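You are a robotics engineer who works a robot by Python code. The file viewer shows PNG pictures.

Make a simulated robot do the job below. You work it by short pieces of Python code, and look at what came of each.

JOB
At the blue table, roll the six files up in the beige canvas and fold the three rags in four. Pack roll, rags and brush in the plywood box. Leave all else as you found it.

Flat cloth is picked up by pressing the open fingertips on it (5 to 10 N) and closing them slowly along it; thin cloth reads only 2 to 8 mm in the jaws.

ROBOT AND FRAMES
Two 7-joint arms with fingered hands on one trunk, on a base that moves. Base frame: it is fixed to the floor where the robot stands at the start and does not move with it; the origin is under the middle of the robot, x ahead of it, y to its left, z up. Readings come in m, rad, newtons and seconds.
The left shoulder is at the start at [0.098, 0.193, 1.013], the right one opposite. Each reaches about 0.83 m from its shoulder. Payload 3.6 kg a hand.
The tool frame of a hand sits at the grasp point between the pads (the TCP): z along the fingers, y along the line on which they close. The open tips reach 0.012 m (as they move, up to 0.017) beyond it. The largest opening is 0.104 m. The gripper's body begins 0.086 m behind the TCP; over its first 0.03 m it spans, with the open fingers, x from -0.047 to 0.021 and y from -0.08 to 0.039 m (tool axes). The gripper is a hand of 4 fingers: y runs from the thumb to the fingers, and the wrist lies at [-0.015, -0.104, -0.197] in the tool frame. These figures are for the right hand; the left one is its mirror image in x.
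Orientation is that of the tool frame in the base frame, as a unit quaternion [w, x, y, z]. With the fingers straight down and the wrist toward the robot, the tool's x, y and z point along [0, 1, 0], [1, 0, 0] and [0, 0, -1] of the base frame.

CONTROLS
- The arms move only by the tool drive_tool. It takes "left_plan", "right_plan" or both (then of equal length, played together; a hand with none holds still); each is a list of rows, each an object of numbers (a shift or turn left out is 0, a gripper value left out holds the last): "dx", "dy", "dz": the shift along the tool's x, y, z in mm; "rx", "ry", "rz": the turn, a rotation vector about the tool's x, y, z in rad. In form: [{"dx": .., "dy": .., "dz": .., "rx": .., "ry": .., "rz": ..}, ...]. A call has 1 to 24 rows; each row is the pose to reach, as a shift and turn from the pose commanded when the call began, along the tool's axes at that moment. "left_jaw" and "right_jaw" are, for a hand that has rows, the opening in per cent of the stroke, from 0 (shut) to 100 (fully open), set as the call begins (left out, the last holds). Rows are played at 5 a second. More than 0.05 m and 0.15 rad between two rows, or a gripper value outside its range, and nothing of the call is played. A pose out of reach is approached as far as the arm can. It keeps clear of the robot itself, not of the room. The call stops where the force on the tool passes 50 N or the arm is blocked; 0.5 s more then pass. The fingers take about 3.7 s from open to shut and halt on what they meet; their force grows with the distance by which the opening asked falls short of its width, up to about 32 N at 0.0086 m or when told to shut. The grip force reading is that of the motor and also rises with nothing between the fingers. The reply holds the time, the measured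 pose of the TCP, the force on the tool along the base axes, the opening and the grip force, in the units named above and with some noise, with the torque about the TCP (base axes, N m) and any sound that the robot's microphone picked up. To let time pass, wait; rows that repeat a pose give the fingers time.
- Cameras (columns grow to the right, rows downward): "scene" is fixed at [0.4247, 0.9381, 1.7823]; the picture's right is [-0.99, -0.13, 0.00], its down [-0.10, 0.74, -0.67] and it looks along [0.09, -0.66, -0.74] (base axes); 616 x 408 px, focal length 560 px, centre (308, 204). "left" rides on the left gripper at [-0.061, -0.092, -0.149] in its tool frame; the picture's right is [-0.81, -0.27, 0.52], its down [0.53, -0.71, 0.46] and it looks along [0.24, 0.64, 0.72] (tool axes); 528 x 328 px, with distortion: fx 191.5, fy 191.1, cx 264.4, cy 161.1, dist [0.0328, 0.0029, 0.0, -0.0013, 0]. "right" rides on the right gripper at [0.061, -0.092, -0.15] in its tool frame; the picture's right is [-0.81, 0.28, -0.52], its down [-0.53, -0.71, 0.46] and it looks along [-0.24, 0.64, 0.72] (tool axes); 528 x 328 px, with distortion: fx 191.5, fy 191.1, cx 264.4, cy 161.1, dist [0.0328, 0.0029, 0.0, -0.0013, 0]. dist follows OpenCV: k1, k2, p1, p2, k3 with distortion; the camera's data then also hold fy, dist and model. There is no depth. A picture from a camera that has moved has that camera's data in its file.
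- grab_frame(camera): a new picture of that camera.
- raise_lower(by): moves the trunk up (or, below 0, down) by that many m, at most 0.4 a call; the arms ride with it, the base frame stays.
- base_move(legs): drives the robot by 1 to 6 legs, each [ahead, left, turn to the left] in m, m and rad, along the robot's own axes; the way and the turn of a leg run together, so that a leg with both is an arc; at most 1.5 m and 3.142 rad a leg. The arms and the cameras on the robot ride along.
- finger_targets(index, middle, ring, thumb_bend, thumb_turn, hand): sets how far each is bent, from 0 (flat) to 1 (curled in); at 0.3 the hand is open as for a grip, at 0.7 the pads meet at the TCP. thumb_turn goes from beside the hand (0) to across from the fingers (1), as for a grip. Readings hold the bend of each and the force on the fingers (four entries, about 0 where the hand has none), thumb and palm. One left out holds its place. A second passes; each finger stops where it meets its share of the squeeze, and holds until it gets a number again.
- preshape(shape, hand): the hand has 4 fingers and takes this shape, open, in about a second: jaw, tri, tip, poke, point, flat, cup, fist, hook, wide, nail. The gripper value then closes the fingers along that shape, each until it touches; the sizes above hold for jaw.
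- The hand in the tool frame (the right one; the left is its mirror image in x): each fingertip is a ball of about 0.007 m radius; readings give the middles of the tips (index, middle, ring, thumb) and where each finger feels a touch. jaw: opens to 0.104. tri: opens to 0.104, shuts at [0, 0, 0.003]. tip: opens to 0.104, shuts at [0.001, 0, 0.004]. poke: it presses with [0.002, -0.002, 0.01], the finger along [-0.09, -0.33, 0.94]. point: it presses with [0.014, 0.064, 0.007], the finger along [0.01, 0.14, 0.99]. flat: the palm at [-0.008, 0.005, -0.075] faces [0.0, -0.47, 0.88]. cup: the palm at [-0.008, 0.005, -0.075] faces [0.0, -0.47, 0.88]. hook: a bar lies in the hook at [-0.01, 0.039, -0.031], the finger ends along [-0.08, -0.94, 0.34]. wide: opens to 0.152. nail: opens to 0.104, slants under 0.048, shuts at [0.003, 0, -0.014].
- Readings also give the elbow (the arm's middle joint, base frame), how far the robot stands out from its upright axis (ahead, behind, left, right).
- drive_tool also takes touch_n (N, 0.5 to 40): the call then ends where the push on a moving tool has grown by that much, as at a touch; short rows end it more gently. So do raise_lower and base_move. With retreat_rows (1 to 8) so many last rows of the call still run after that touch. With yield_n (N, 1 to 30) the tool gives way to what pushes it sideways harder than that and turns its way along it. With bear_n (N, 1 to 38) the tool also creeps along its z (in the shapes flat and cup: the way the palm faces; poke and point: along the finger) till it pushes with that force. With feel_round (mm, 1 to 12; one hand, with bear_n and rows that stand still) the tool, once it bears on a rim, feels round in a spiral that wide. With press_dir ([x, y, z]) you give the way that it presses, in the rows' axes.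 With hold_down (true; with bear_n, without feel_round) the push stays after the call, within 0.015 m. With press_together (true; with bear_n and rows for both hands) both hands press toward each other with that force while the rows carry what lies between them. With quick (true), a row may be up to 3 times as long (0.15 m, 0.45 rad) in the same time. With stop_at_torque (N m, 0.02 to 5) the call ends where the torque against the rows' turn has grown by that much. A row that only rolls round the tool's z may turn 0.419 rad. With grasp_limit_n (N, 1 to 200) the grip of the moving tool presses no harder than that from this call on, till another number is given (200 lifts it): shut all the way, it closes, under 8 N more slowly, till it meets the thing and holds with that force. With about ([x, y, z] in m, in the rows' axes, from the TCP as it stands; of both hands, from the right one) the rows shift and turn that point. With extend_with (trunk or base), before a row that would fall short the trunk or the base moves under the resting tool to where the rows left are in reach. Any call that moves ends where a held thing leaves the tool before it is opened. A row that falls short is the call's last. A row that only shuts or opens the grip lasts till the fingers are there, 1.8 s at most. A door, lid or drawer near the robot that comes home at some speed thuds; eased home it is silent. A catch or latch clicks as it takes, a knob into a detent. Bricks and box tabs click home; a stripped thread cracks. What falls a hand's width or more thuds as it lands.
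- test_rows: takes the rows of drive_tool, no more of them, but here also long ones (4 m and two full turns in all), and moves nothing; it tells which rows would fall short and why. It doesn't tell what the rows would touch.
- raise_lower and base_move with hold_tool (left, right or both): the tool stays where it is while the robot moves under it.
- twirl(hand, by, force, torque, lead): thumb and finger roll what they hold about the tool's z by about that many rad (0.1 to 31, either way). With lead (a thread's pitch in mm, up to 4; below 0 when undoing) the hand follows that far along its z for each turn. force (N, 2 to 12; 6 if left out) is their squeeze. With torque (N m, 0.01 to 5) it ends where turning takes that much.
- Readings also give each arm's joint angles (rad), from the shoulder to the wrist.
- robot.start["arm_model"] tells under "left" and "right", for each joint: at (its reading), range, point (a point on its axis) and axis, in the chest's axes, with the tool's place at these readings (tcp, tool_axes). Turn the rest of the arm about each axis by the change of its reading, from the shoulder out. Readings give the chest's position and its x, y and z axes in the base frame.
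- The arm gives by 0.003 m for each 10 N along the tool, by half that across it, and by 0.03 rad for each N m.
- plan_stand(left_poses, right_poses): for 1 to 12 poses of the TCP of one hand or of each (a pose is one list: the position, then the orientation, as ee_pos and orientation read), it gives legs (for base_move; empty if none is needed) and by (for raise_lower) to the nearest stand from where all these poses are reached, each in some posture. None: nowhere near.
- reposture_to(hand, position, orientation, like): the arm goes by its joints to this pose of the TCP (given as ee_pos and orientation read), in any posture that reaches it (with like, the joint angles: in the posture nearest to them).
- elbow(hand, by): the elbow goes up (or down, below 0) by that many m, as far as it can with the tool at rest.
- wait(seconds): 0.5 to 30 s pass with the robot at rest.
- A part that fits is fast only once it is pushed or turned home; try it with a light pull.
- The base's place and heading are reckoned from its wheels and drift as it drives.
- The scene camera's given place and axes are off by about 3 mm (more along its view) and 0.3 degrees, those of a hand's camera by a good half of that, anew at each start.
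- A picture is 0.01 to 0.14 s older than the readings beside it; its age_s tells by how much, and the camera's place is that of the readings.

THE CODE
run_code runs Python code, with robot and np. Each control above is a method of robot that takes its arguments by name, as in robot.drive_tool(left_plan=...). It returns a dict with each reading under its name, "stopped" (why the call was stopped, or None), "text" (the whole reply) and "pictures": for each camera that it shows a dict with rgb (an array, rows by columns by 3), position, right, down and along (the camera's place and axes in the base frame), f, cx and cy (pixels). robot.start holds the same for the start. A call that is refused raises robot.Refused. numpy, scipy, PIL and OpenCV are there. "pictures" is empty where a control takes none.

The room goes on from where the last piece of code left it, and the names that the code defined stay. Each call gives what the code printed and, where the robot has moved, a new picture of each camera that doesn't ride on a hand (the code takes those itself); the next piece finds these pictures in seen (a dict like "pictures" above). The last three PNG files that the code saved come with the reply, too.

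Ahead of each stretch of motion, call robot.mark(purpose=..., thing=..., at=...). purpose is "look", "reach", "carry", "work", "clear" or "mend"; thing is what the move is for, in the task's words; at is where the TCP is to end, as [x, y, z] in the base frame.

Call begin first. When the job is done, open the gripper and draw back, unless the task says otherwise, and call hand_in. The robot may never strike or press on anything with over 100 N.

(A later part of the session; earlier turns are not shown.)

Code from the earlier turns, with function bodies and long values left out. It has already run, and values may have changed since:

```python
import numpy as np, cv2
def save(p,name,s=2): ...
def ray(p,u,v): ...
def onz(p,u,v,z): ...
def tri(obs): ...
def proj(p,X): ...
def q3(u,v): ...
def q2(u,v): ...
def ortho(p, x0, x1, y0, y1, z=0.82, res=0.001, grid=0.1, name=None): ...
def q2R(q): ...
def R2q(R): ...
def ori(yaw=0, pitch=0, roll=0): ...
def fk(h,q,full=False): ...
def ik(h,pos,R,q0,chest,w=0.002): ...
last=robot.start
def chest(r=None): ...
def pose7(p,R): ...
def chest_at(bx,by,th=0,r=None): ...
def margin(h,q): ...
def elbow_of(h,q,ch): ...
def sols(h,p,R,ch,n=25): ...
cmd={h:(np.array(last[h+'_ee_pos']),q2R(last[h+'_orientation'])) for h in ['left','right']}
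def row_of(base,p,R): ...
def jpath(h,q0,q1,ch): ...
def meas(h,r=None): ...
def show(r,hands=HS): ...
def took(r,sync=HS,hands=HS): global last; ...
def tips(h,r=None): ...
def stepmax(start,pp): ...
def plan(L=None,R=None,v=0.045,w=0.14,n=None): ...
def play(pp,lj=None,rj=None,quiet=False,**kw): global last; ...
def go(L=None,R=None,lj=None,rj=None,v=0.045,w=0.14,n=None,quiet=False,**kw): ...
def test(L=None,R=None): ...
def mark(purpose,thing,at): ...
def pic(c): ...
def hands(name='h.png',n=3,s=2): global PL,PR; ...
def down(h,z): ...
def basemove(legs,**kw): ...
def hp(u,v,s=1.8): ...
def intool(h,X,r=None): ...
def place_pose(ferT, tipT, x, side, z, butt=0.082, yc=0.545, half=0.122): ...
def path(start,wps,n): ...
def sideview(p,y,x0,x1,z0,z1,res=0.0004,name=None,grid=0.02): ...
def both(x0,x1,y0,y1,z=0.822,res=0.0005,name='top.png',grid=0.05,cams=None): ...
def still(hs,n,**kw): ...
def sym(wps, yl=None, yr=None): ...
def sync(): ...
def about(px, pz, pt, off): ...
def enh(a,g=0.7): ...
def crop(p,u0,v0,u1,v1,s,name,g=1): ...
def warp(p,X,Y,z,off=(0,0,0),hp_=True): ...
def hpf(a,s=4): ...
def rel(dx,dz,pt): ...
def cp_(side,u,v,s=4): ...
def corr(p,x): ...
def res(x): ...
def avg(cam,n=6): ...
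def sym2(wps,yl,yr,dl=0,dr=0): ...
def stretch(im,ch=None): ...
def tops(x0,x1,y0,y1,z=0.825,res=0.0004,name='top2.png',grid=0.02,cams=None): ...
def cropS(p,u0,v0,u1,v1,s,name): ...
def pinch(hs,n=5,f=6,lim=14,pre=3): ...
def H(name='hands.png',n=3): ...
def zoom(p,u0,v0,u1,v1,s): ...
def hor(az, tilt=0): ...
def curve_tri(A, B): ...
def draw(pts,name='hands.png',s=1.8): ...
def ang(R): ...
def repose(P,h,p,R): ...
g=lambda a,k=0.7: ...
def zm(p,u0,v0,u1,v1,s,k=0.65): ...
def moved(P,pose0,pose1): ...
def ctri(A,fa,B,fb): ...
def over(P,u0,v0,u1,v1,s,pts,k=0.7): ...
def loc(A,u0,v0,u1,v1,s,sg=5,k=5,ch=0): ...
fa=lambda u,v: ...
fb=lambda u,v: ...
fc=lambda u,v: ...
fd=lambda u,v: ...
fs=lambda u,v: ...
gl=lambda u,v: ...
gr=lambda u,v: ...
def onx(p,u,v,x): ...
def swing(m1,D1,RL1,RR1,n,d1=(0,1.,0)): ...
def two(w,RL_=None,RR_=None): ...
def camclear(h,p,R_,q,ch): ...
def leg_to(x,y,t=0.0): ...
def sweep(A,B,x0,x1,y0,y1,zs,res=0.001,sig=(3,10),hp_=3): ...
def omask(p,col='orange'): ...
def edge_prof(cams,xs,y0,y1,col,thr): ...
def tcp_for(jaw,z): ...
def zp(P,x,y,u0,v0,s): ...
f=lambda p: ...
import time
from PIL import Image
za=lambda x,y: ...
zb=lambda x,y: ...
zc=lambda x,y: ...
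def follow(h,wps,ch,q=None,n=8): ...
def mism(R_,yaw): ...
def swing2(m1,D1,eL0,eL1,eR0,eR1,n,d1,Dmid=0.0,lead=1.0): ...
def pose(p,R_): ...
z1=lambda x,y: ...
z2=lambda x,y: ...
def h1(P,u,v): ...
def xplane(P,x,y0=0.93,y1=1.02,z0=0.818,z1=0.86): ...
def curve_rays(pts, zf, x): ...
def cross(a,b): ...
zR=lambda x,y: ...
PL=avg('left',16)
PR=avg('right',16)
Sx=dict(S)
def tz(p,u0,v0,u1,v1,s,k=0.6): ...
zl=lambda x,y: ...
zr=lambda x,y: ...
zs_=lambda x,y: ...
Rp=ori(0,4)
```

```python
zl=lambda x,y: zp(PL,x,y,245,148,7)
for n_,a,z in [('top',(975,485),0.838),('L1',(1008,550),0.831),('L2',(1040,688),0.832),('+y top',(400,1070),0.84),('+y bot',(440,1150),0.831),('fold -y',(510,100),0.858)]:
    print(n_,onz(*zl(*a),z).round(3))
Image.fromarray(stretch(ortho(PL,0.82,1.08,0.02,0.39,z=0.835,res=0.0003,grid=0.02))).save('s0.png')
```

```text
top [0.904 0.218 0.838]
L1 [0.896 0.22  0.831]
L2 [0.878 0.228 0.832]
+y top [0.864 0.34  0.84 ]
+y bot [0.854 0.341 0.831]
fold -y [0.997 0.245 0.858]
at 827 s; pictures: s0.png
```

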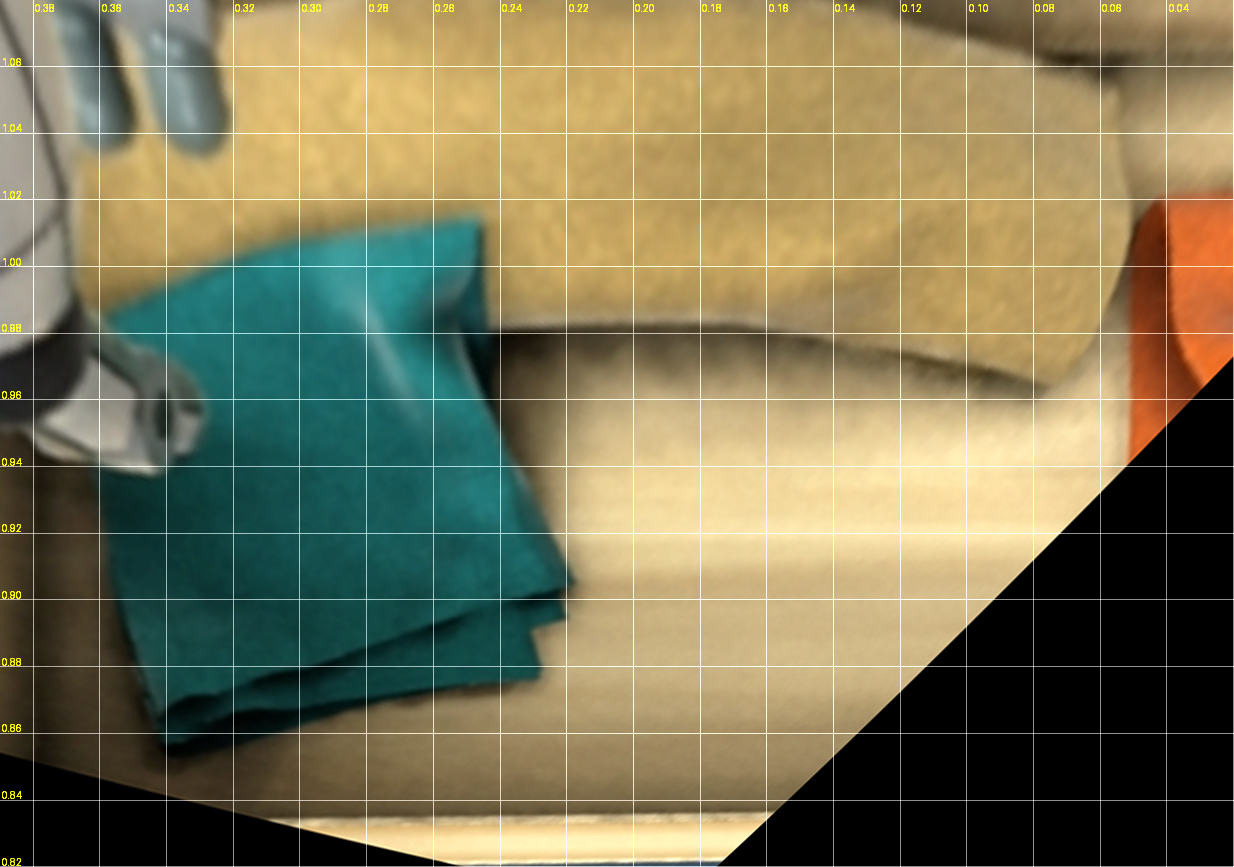

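```python
sync()
mark('reach','purple rag',[0.83,1.0,0.837])
Lw=[((0.885,0.335,0.96),ori(-42,10)),((0.83,0.372,0.96),ori(-90,20))]
test(L=Lw)
go(L=Lw,lj=36,quiet=True)
basemove([leg_to(0.215,0.85)])
print(last['robot x, y, heading'])
H(n=12);PL1=PL;PR1=PR
```

```text
every row is in reach
t 836.2 stopped: None
  left [0.8188 1.0402 0.9601] ypr [-90.6  19.9  -0.1] F [0.6, 0.1, -0.1] w 0.0377 gf 0.0 ff [0.1, 0.0, 0.1, 0.1, 0.0, 0.0] q [ 1.78  0.64 -0.87  0.9   2.03 -1.6  -1.34]
  right [0.7061 0.6896 0.9904] ypr [ 4.6 -0.1 -0.2] F [0.5, 0.2, -0.5] w 0.0329 gf 0.0 ff [0.0, 0.1, 0.1, 0.0, 0.0, 0.0] q [ 2.18  1.02 -1.45  2.24  1.13 -1.42  1.15]
   stops so far: 1
[0.2166, 0.8547, -0.002]
at 836 s; pictures: scene, hands.png
```

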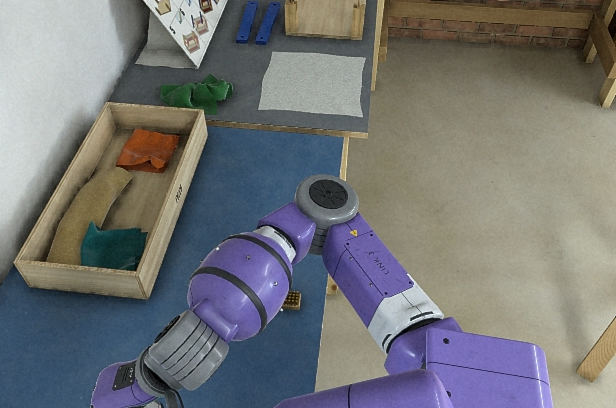

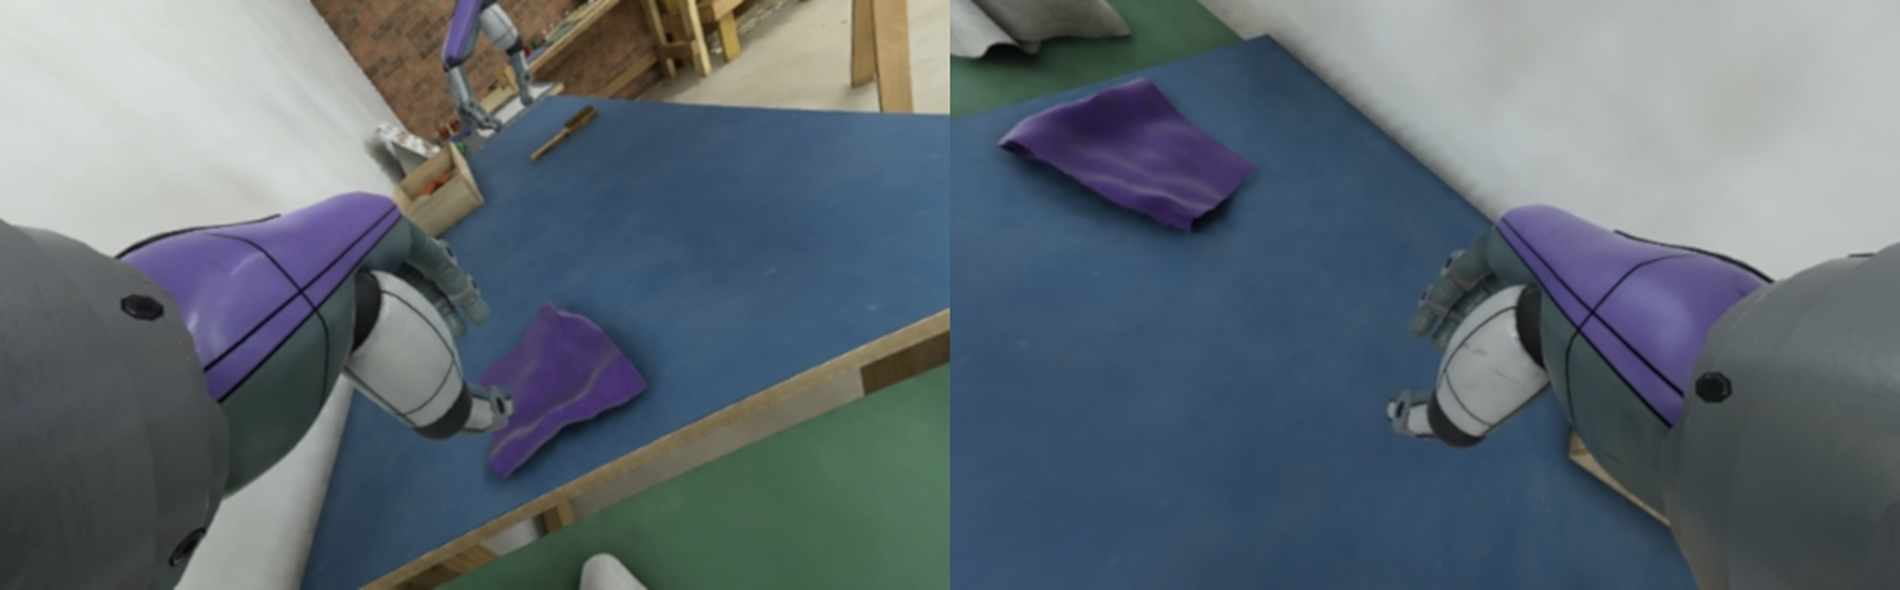

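```python
print(camclear('left',*cmd['left'],np.array(last['left_joint angles']),chest(last)))
go(L=[((0.828,1.05,0.885),ori(-88,14,5))],v=0.025)
print(camclear('left',*cmd['left'],np.array(last['left_joint angles']),chest(last)))
H(n=14);PL2=PL;PR1=PR
Image.fromarray(np.hstack([zm(PL1,260,160,370,270,8,0.7),zm(PL2,235,125,365,235,8,0.7)]).astype(np.uint8)).save('z.png')
Image.fromarray(zm(PR1,15,30,185,140,9,0.7).astype(np.uint8)).save('z1.png')
```

```text
(0.041, -0.081)
t 837.6 stopped: None
  left [0.8282 1.0497 0.8851] ypr [-88.2  13.9   5. ] F [0.3, -0.5, 0.4] w 0.0377 gf 0.1 ff [0.0, 0.1, 0.0, 0.0, 0.1, 0.0] q [ 1.64  0.67 -0.87  1.    1.91 -1.42 -1.41]
   left joints allow a turn about the tool's z of: [0.524, -4.189] | stops so far: 1
(0.056, -0.071)
at 838 s; pictures: scene, hands.png, z.png, z1.png
```

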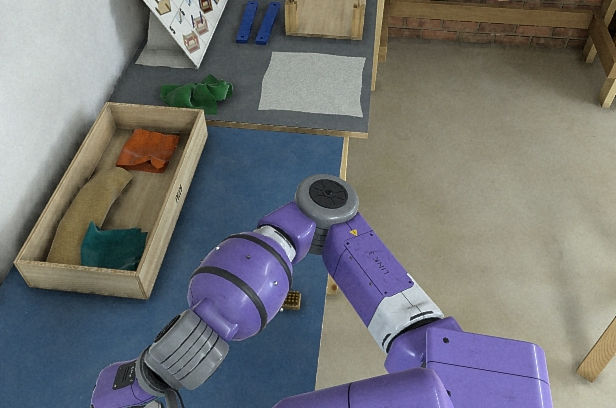

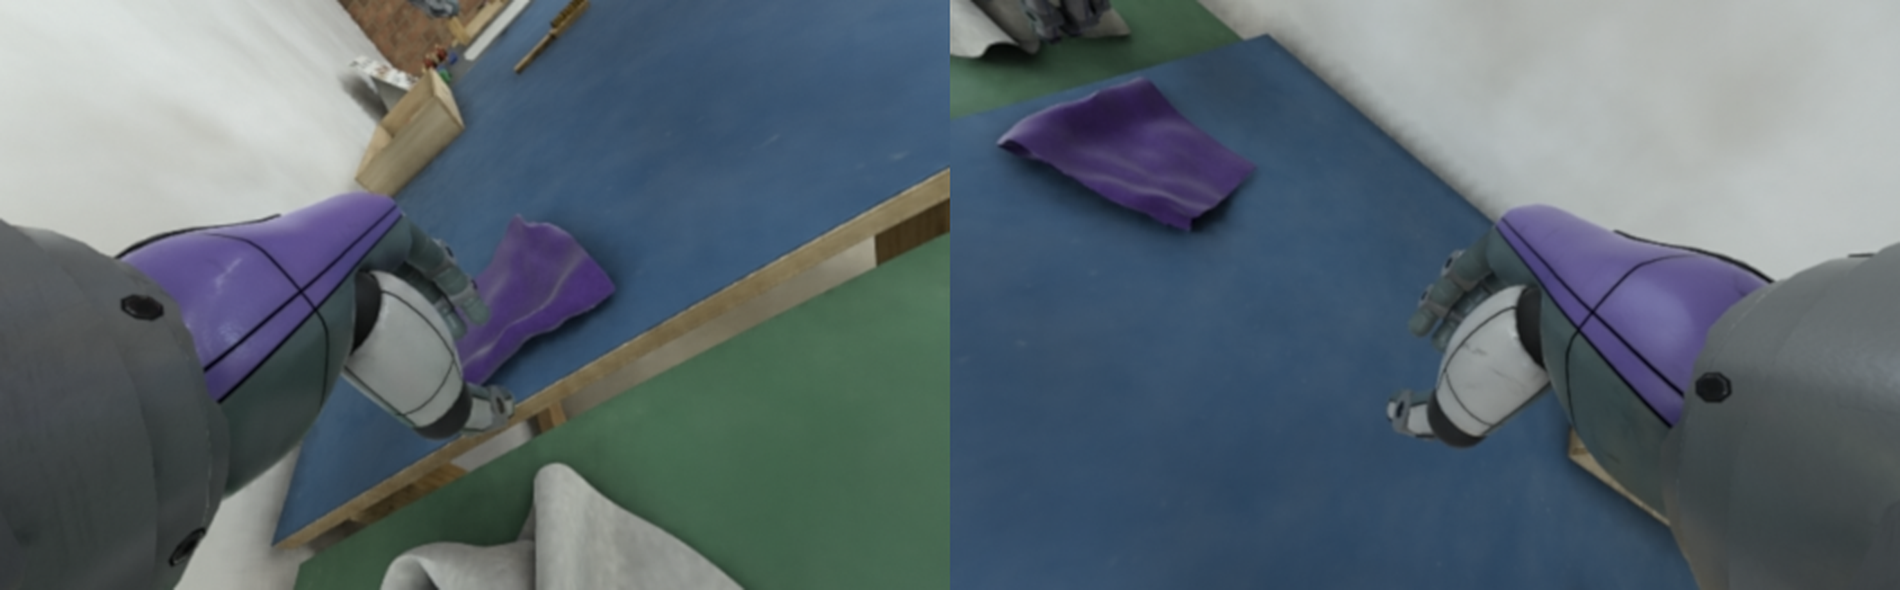

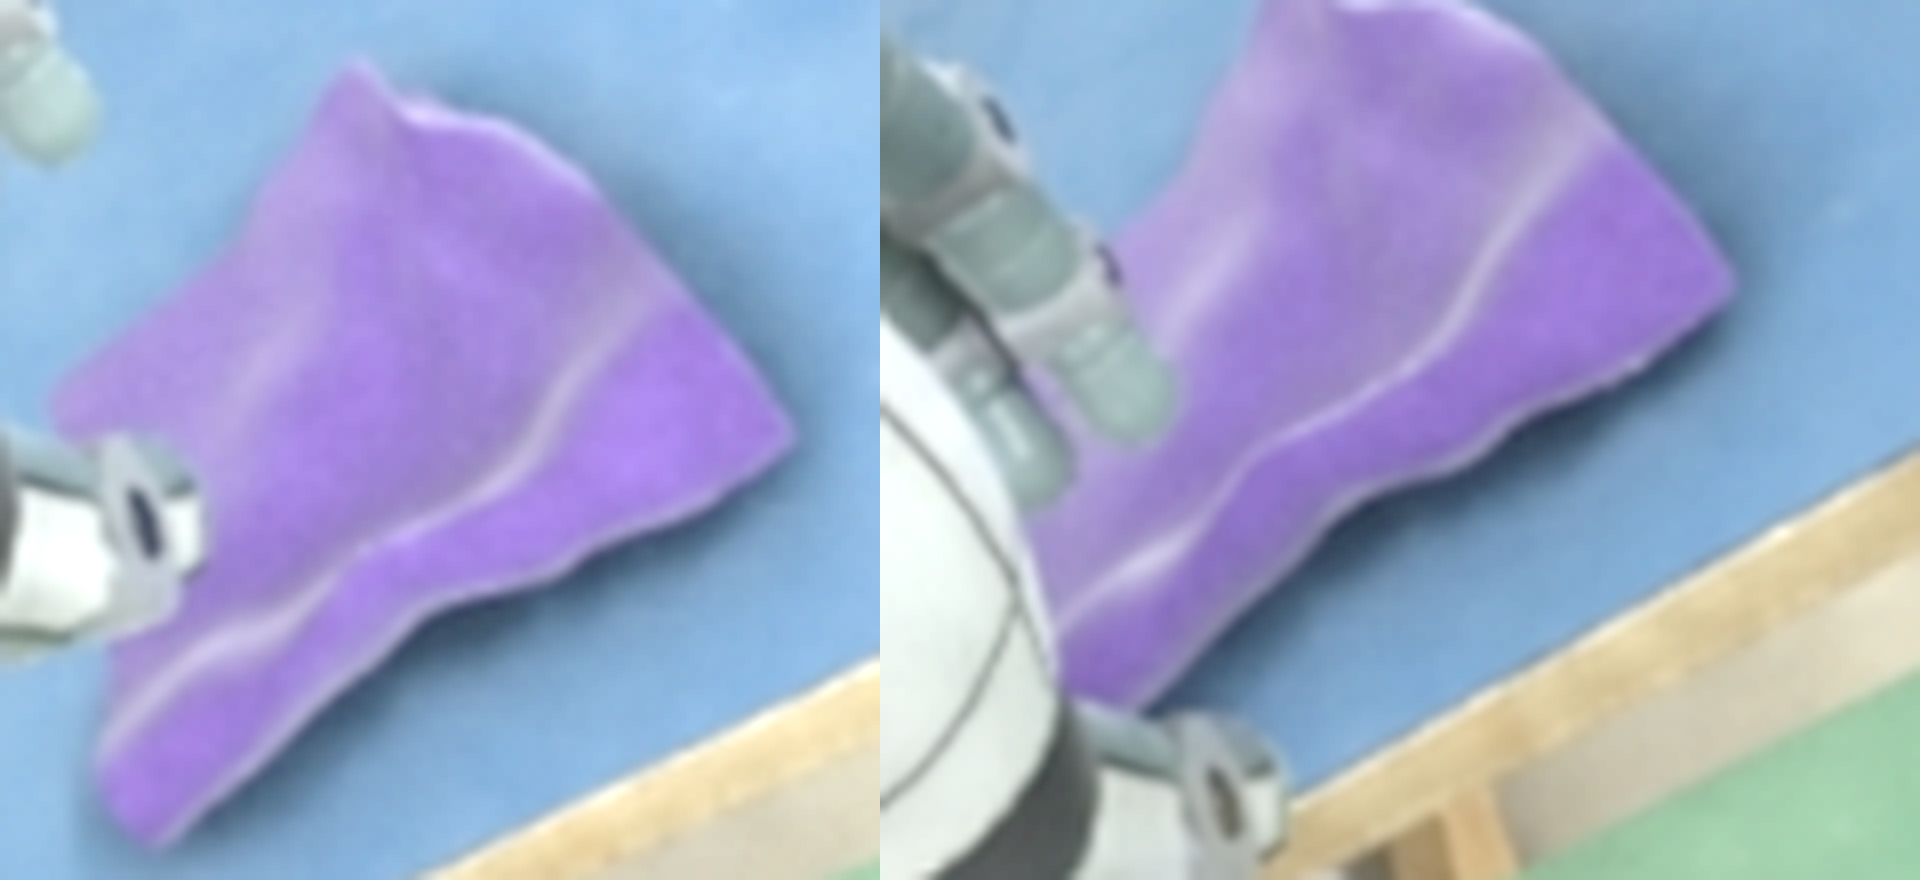

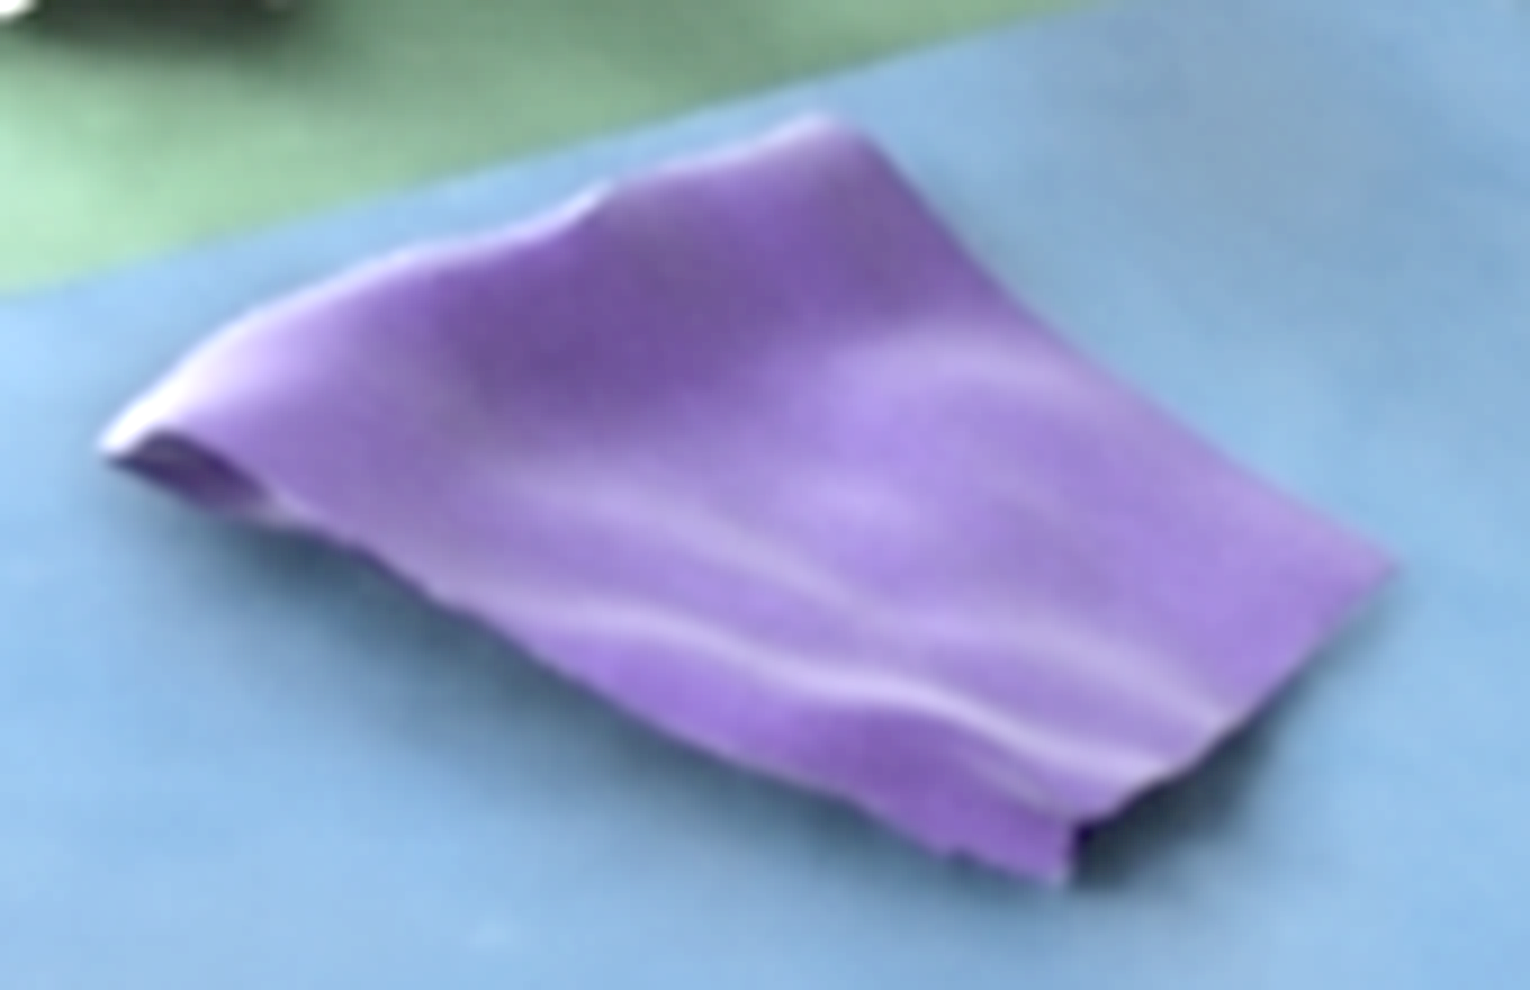

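```python
z1=lambda x,y: zp(PL1,x,y,260,160,8); z2=lambda x,y: zp(PL2,x-880,y,235,125,8); zR=lambda x,y: zp(PR1,x,y,15,30,9)
top1=[(105,745),(200,655),(290,615),(365,545),(440,515),(520,465),(570,370),(640,290)]
top2=[(1060,625),(1170,550),(1250,465),(1340,415),(1440,350),(1500,240),(1580,150)]
low1=[(150,850),(300,715),(425,612),(550,575),(620,540),(710,505),(795,440)]
low2=[(1140,705),(1260,590),(1345,510),(1460,465),(1530,420),(1630,375),(1735,290)]
silR=[(100,445),(240,320),(400,250),(520,222),(610,182),(720,158),(820,118)]
footR=[(450,380),(560,420),(700,380),(850,330),(950,310)]
for x in np.arange(0.785,0.895,0.01):
    a,b,c=curve_rays(top2,z2,x),curve_rays(top1,z1,x),curve_rays(silR,zR,x)
    f=lambda t:tuple(float(v) for v in t)
    print(round(x,3),'top L1L2',f(cross(a,b)),'top L2R',f(cross(a,c)),'low',f(cross(curve_rays(low2,z2,x),curve_rays(low1,z1,x))),'foot',round(float(curve_rays(footR,zR,x)[0]),3))
for n_,ob in [('-x corner',[z1(795,440),z2(1735,290),zR(100,448)]),('+x corner',[z1(150,850),zR(850,125)]),('far -x',[z1(360,62),zR(1070,820)]),('far +x',[z1(50,410),zR(1397,565)])]:
    print(n_,tri(ob))
```

```text
0.785 top L1L2 (0.9795, 0.8339) top L2R (0.9998, 0.8492) low (1.0099, 0.8283) foot nan
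0.795 top L1L2 (0.9868, 0.8328) top L2R (1.0039, 0.8457) low (1.0104, 0.8299) foot nan
0.805 top L1L2 (0.9932, 0.8358) top L2R (1.0046, 0.8463) low (1.0091, 0.8285) foot 0.99
0.815 top L1L2 (0.996, 0.8384) top L2R (1.0043, 0.8461) low (1.008, 0.8299) foot 0.987
0.825 top L1L2 (0.9943, 0.8375) top L2R (1.004, 0.8468) low (1.0056, 0.8289) foot 0.987
0.835 top L1L2 (0.9968, 0.8394) top L2R (1.0055, 0.847) low (1.0046, 0.8258) foot 0.986
0.845 top L1L2 (1.0006, 0.8401) top L2R (1.0071, 0.8452) low (1.0059, 0.8245) foot 0.986
0.855 top L1L2 (0.9974, 0.8357) top L2R (1.0074, 0.8443) low (1.0068, 0.8226) foot 0.986
0.865 top L1L2 (0.9924, 0.83) top L2R (1.0079, 0.8443) low (nan, nan) foot 0.984
0.875 top L1L2 (nan, nan) top L2R (nan, nan) low (nan, nan) foot 0.983
0.885 top L1L2 (nan, nan) top L2R (nan, nan) low (nan, nan) foot nan
-x corner (array([0.7571, 1.0056, 0.8258]), [0.0, 0.0002, 0.0002])
+x corner (array([0.8934, 1.0192, 0.8288]), [0.004, 0.004])
far -x (array([0.7878, 0.8795, 0.8443]), [0.0028, 0.0028])
far +x (array([0.9021, 0.8989, 0.8184]), [0.001, 0.001])
at 838 s; pictures: none, as the robot has not moved
```

```python
Rg=ori(-86,5,2);pg=np.array([0.827,0.993,0.8368])
test(L=[((0.828,1.01,0.876),ori(-87,9,3)),(pg+[0,0,0.022],Rg),(pg,Rg)])
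go(L=[((0.828,1.01,0.876),ori(-87,9,3)),(pg+[0,0,0.022],Rg)],v=0.025,quiet=True)
r=go(L=[(pg,Rg)],v=0.008,touch_n=2.5)
PL=avg('left',4);a=zm(PL,230,155,320,245,10,0.6)
if not r['stopped']:
    r=go(L=[(np.array([0.827,0.989,0.8356]),Rg)],n=4,lj=17)
print(last['left_fingertips'],camclear('left',*cmd['left'],np.array(last['left_joint angles']),chest(last)))
H(n=6)
Image.fromarray(np.hstack([a,zm(PL,230,155,320,245,10,0.6)]).astype(np.uint8)).save('z.png')
Image.fromarray(zm(PR,15,30,185,140,9,0.7).astype(np.uint8)).save('z1.png')
```

```text
every row is in reach
t 840.5 stopped: None
  left [0.827  0.9926 0.8368] ypr [-86.    4.9   2. ] F [0.7, -0.6, -0.6] w 0.0377 gf 0.0 ff [0.0, 0.0, 0.0, 0.1, 0.0, 0.0] q [ 1.64  0.57 -1.01  1.05  1.76 -1.3  -1.23]
   left joints allow a turn about the tool's z of: [0.524, -3.665] | stops so far: 1
t 842.5 stopped: None
  left [0.8264 0.9884 0.8356] ypr [-86.    4.9   2. ] F [0.2, -0.2, -0.3] w 0.0155 gf 0.1 ff [0.0, 0.0, 0.1, 0.1, 0.0, 0.1] q [ 1.64  0.56 -1.01  1.06  1.75 -1.29 -1.22]
   left joints allow a turn about the tool's z of: [0.524, -3.665] | stops so far: 1
[[-0.0065, 0.0155, 0.0046], [0.0113, 0.0163, 0.004], [0.0279, 0.0159, 0.0005], [-0.0006, -0.0164, 0.0033]] (0.064, -0.064)
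at 842 s; pictures: scene, hands.png, z.png, z1.png
```

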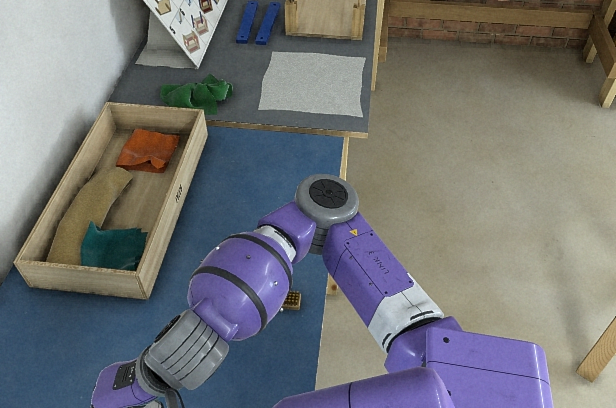

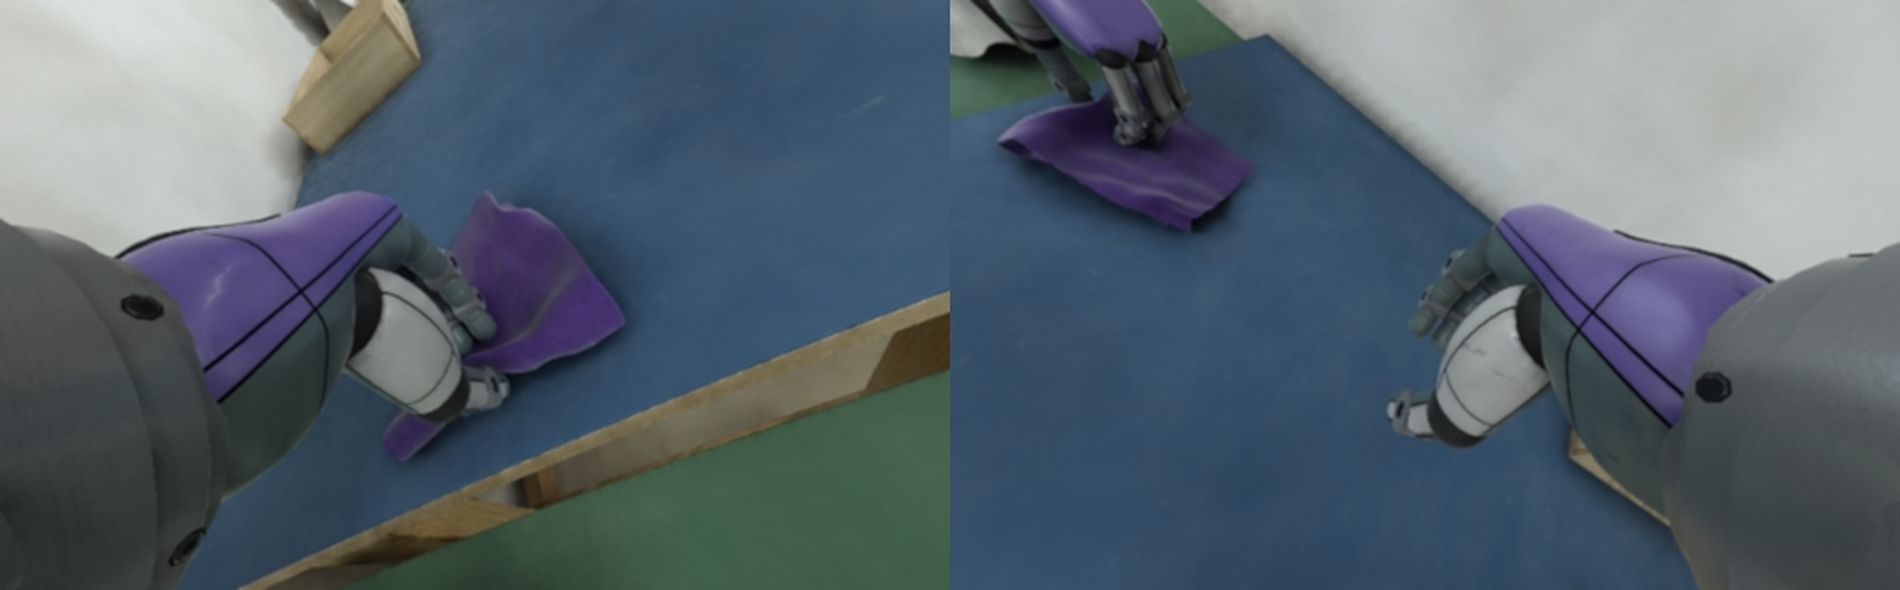

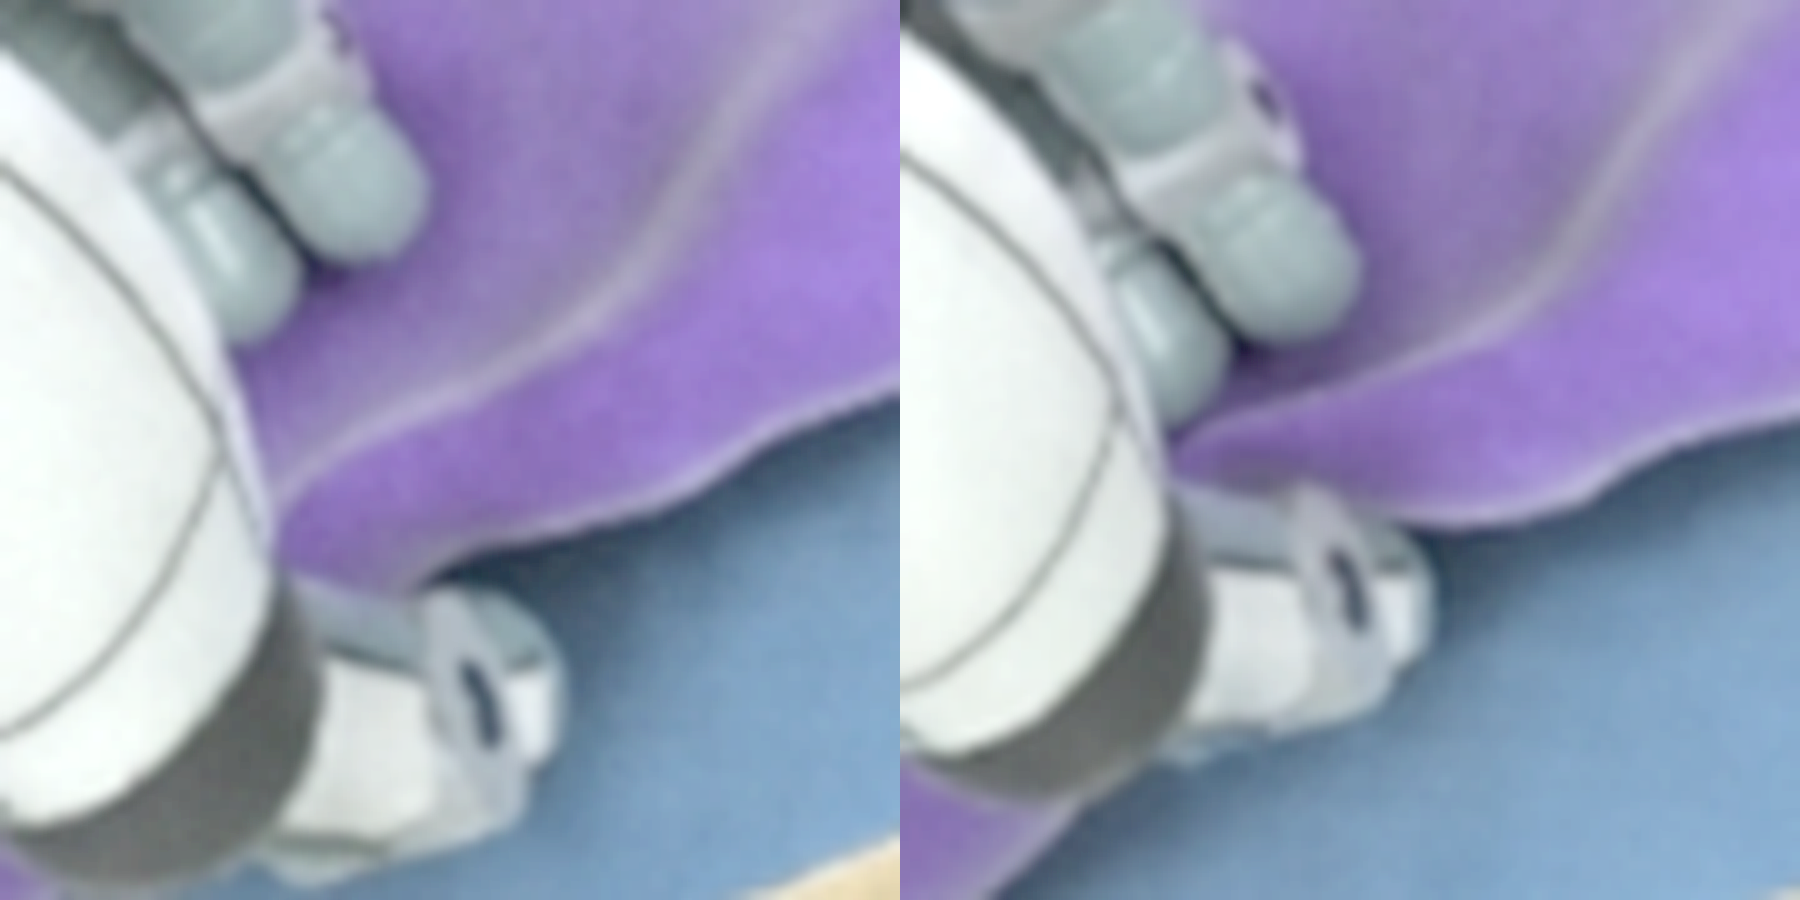

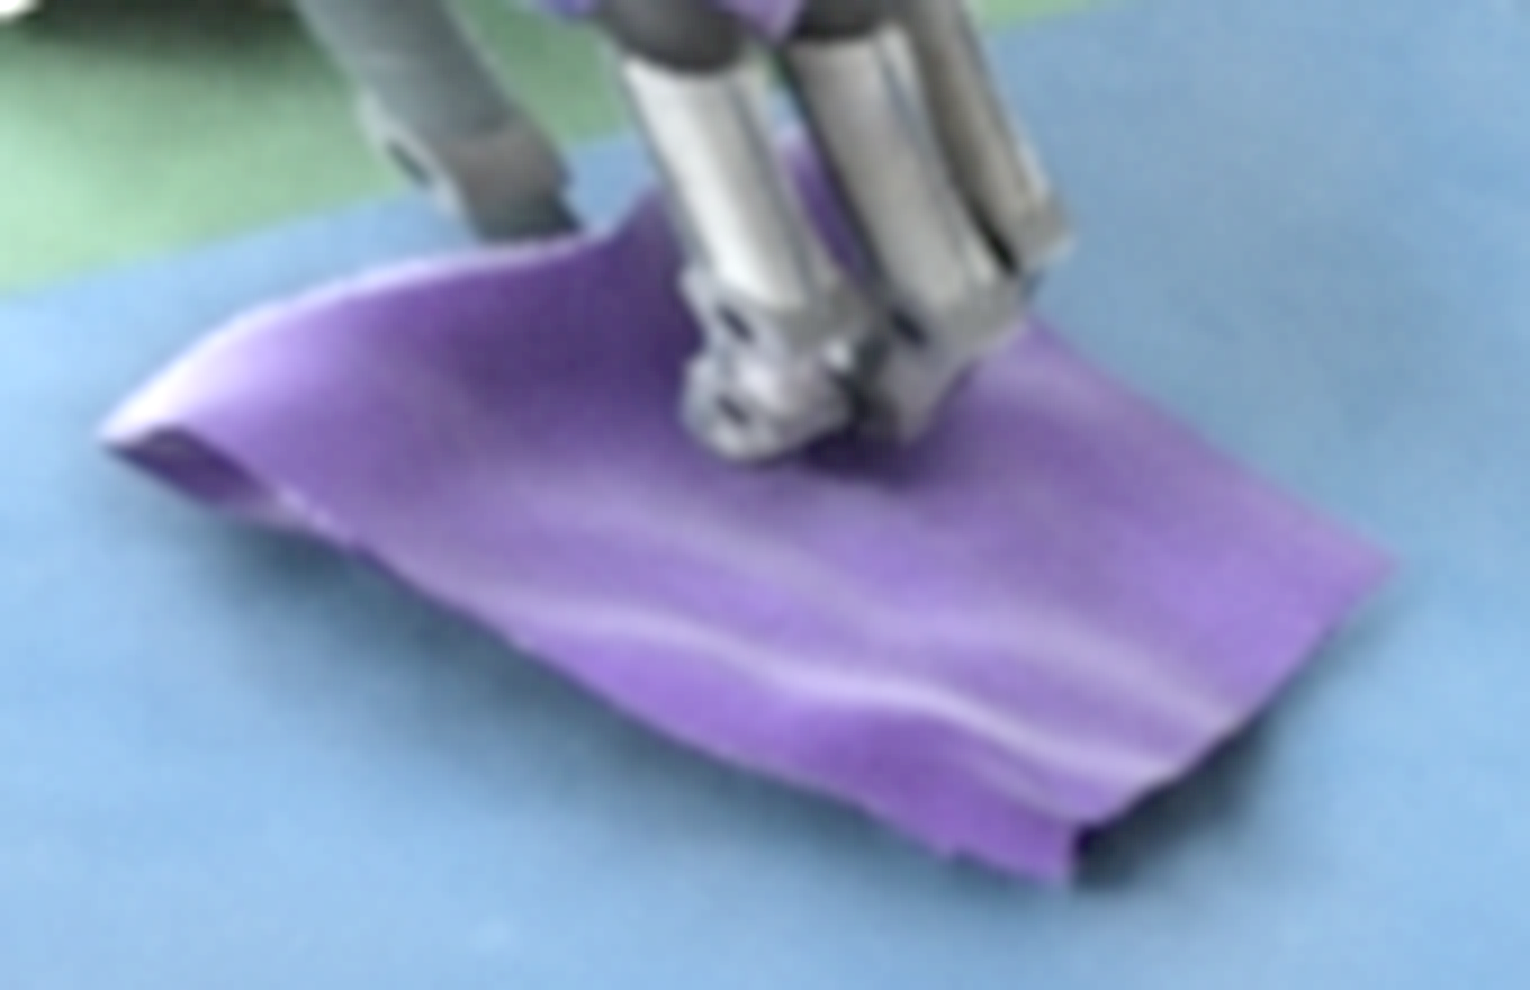

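```python
r=go(L=[(np.array([0.827,0.988,0.8342]),ori(-86,3,2))],n=5,lj=0,grasp_limit_n=26)
if last['left_grip_force']<20: r=still(['left'],3)
print(last['left_fingertips'])
PL=avg('left',4);a=zm(PL,230,155,320,245,10,0.6)
if last['left_grip_force']>20:
    mark('carry','purple rag',[0.95,0.14,0.87])
    r=go(L=[(np.array([0.823,0.98,0.872]),ori(-84,3,3))],v=0.012)
    print(last['left_fingertips'])
H(n=6)
Image.fromarray(np.hstack([a,zm(PL,220,120,370,270,6,0.6)]).astype(np.uint8)).save('z.png')
Image.fromarray(zm(PR,0,0,170,140,8,0.7).astype(np.uint8)).save('z1.png')
```

```text
t 843.9 stopped: None
  left [0.8266 0.9874 0.8348] ypr [-86.1   2.9   1.9] F [0.4, -0.3, 2.3] w 0.0 gf 25.8 ff [0.0, 0.0, 0.0, 0.1, 0.1, 0.0] q [ 1.66  0.56 -1.03  1.06  1.73 -1.3  -1.2 ]
   left joints allow a turn about the tool's z of: [0.524, -3.665] | stops so far: 1
[[-0.0057, 0.0061, 0.0046], [0.0129, 0.0039, 0.0052], [0.0283, 0.001, -0.0009], [0.0012, -0.0094, 0.004]]
t 845.5 stopped: None
  left [0.8226 0.9797 0.8722] ypr [-84.1   3.3   3. ] F [0.6, 0.2, -0.1] w 0.0 gf 26.3 ff [0.0, 0.0, 0.0, 0.0, 0.1, 0.0] q [ 1.68  0.6  -1.01  1.2   1.7  -1.3  -1.06]
   left joints allow a turn about the tool's z of: [0.698, -3.84] | stops so far: 1
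[[-0.0067, 0.0064, 0.0054], [0.0135, 0.0008, 0.0034], [0.0283, 0.001, -0.0009], [-0.0009, -0.0057, 0.0046]]
at 846 s; pictures: scene, hands.png, z.png, z1.png
```

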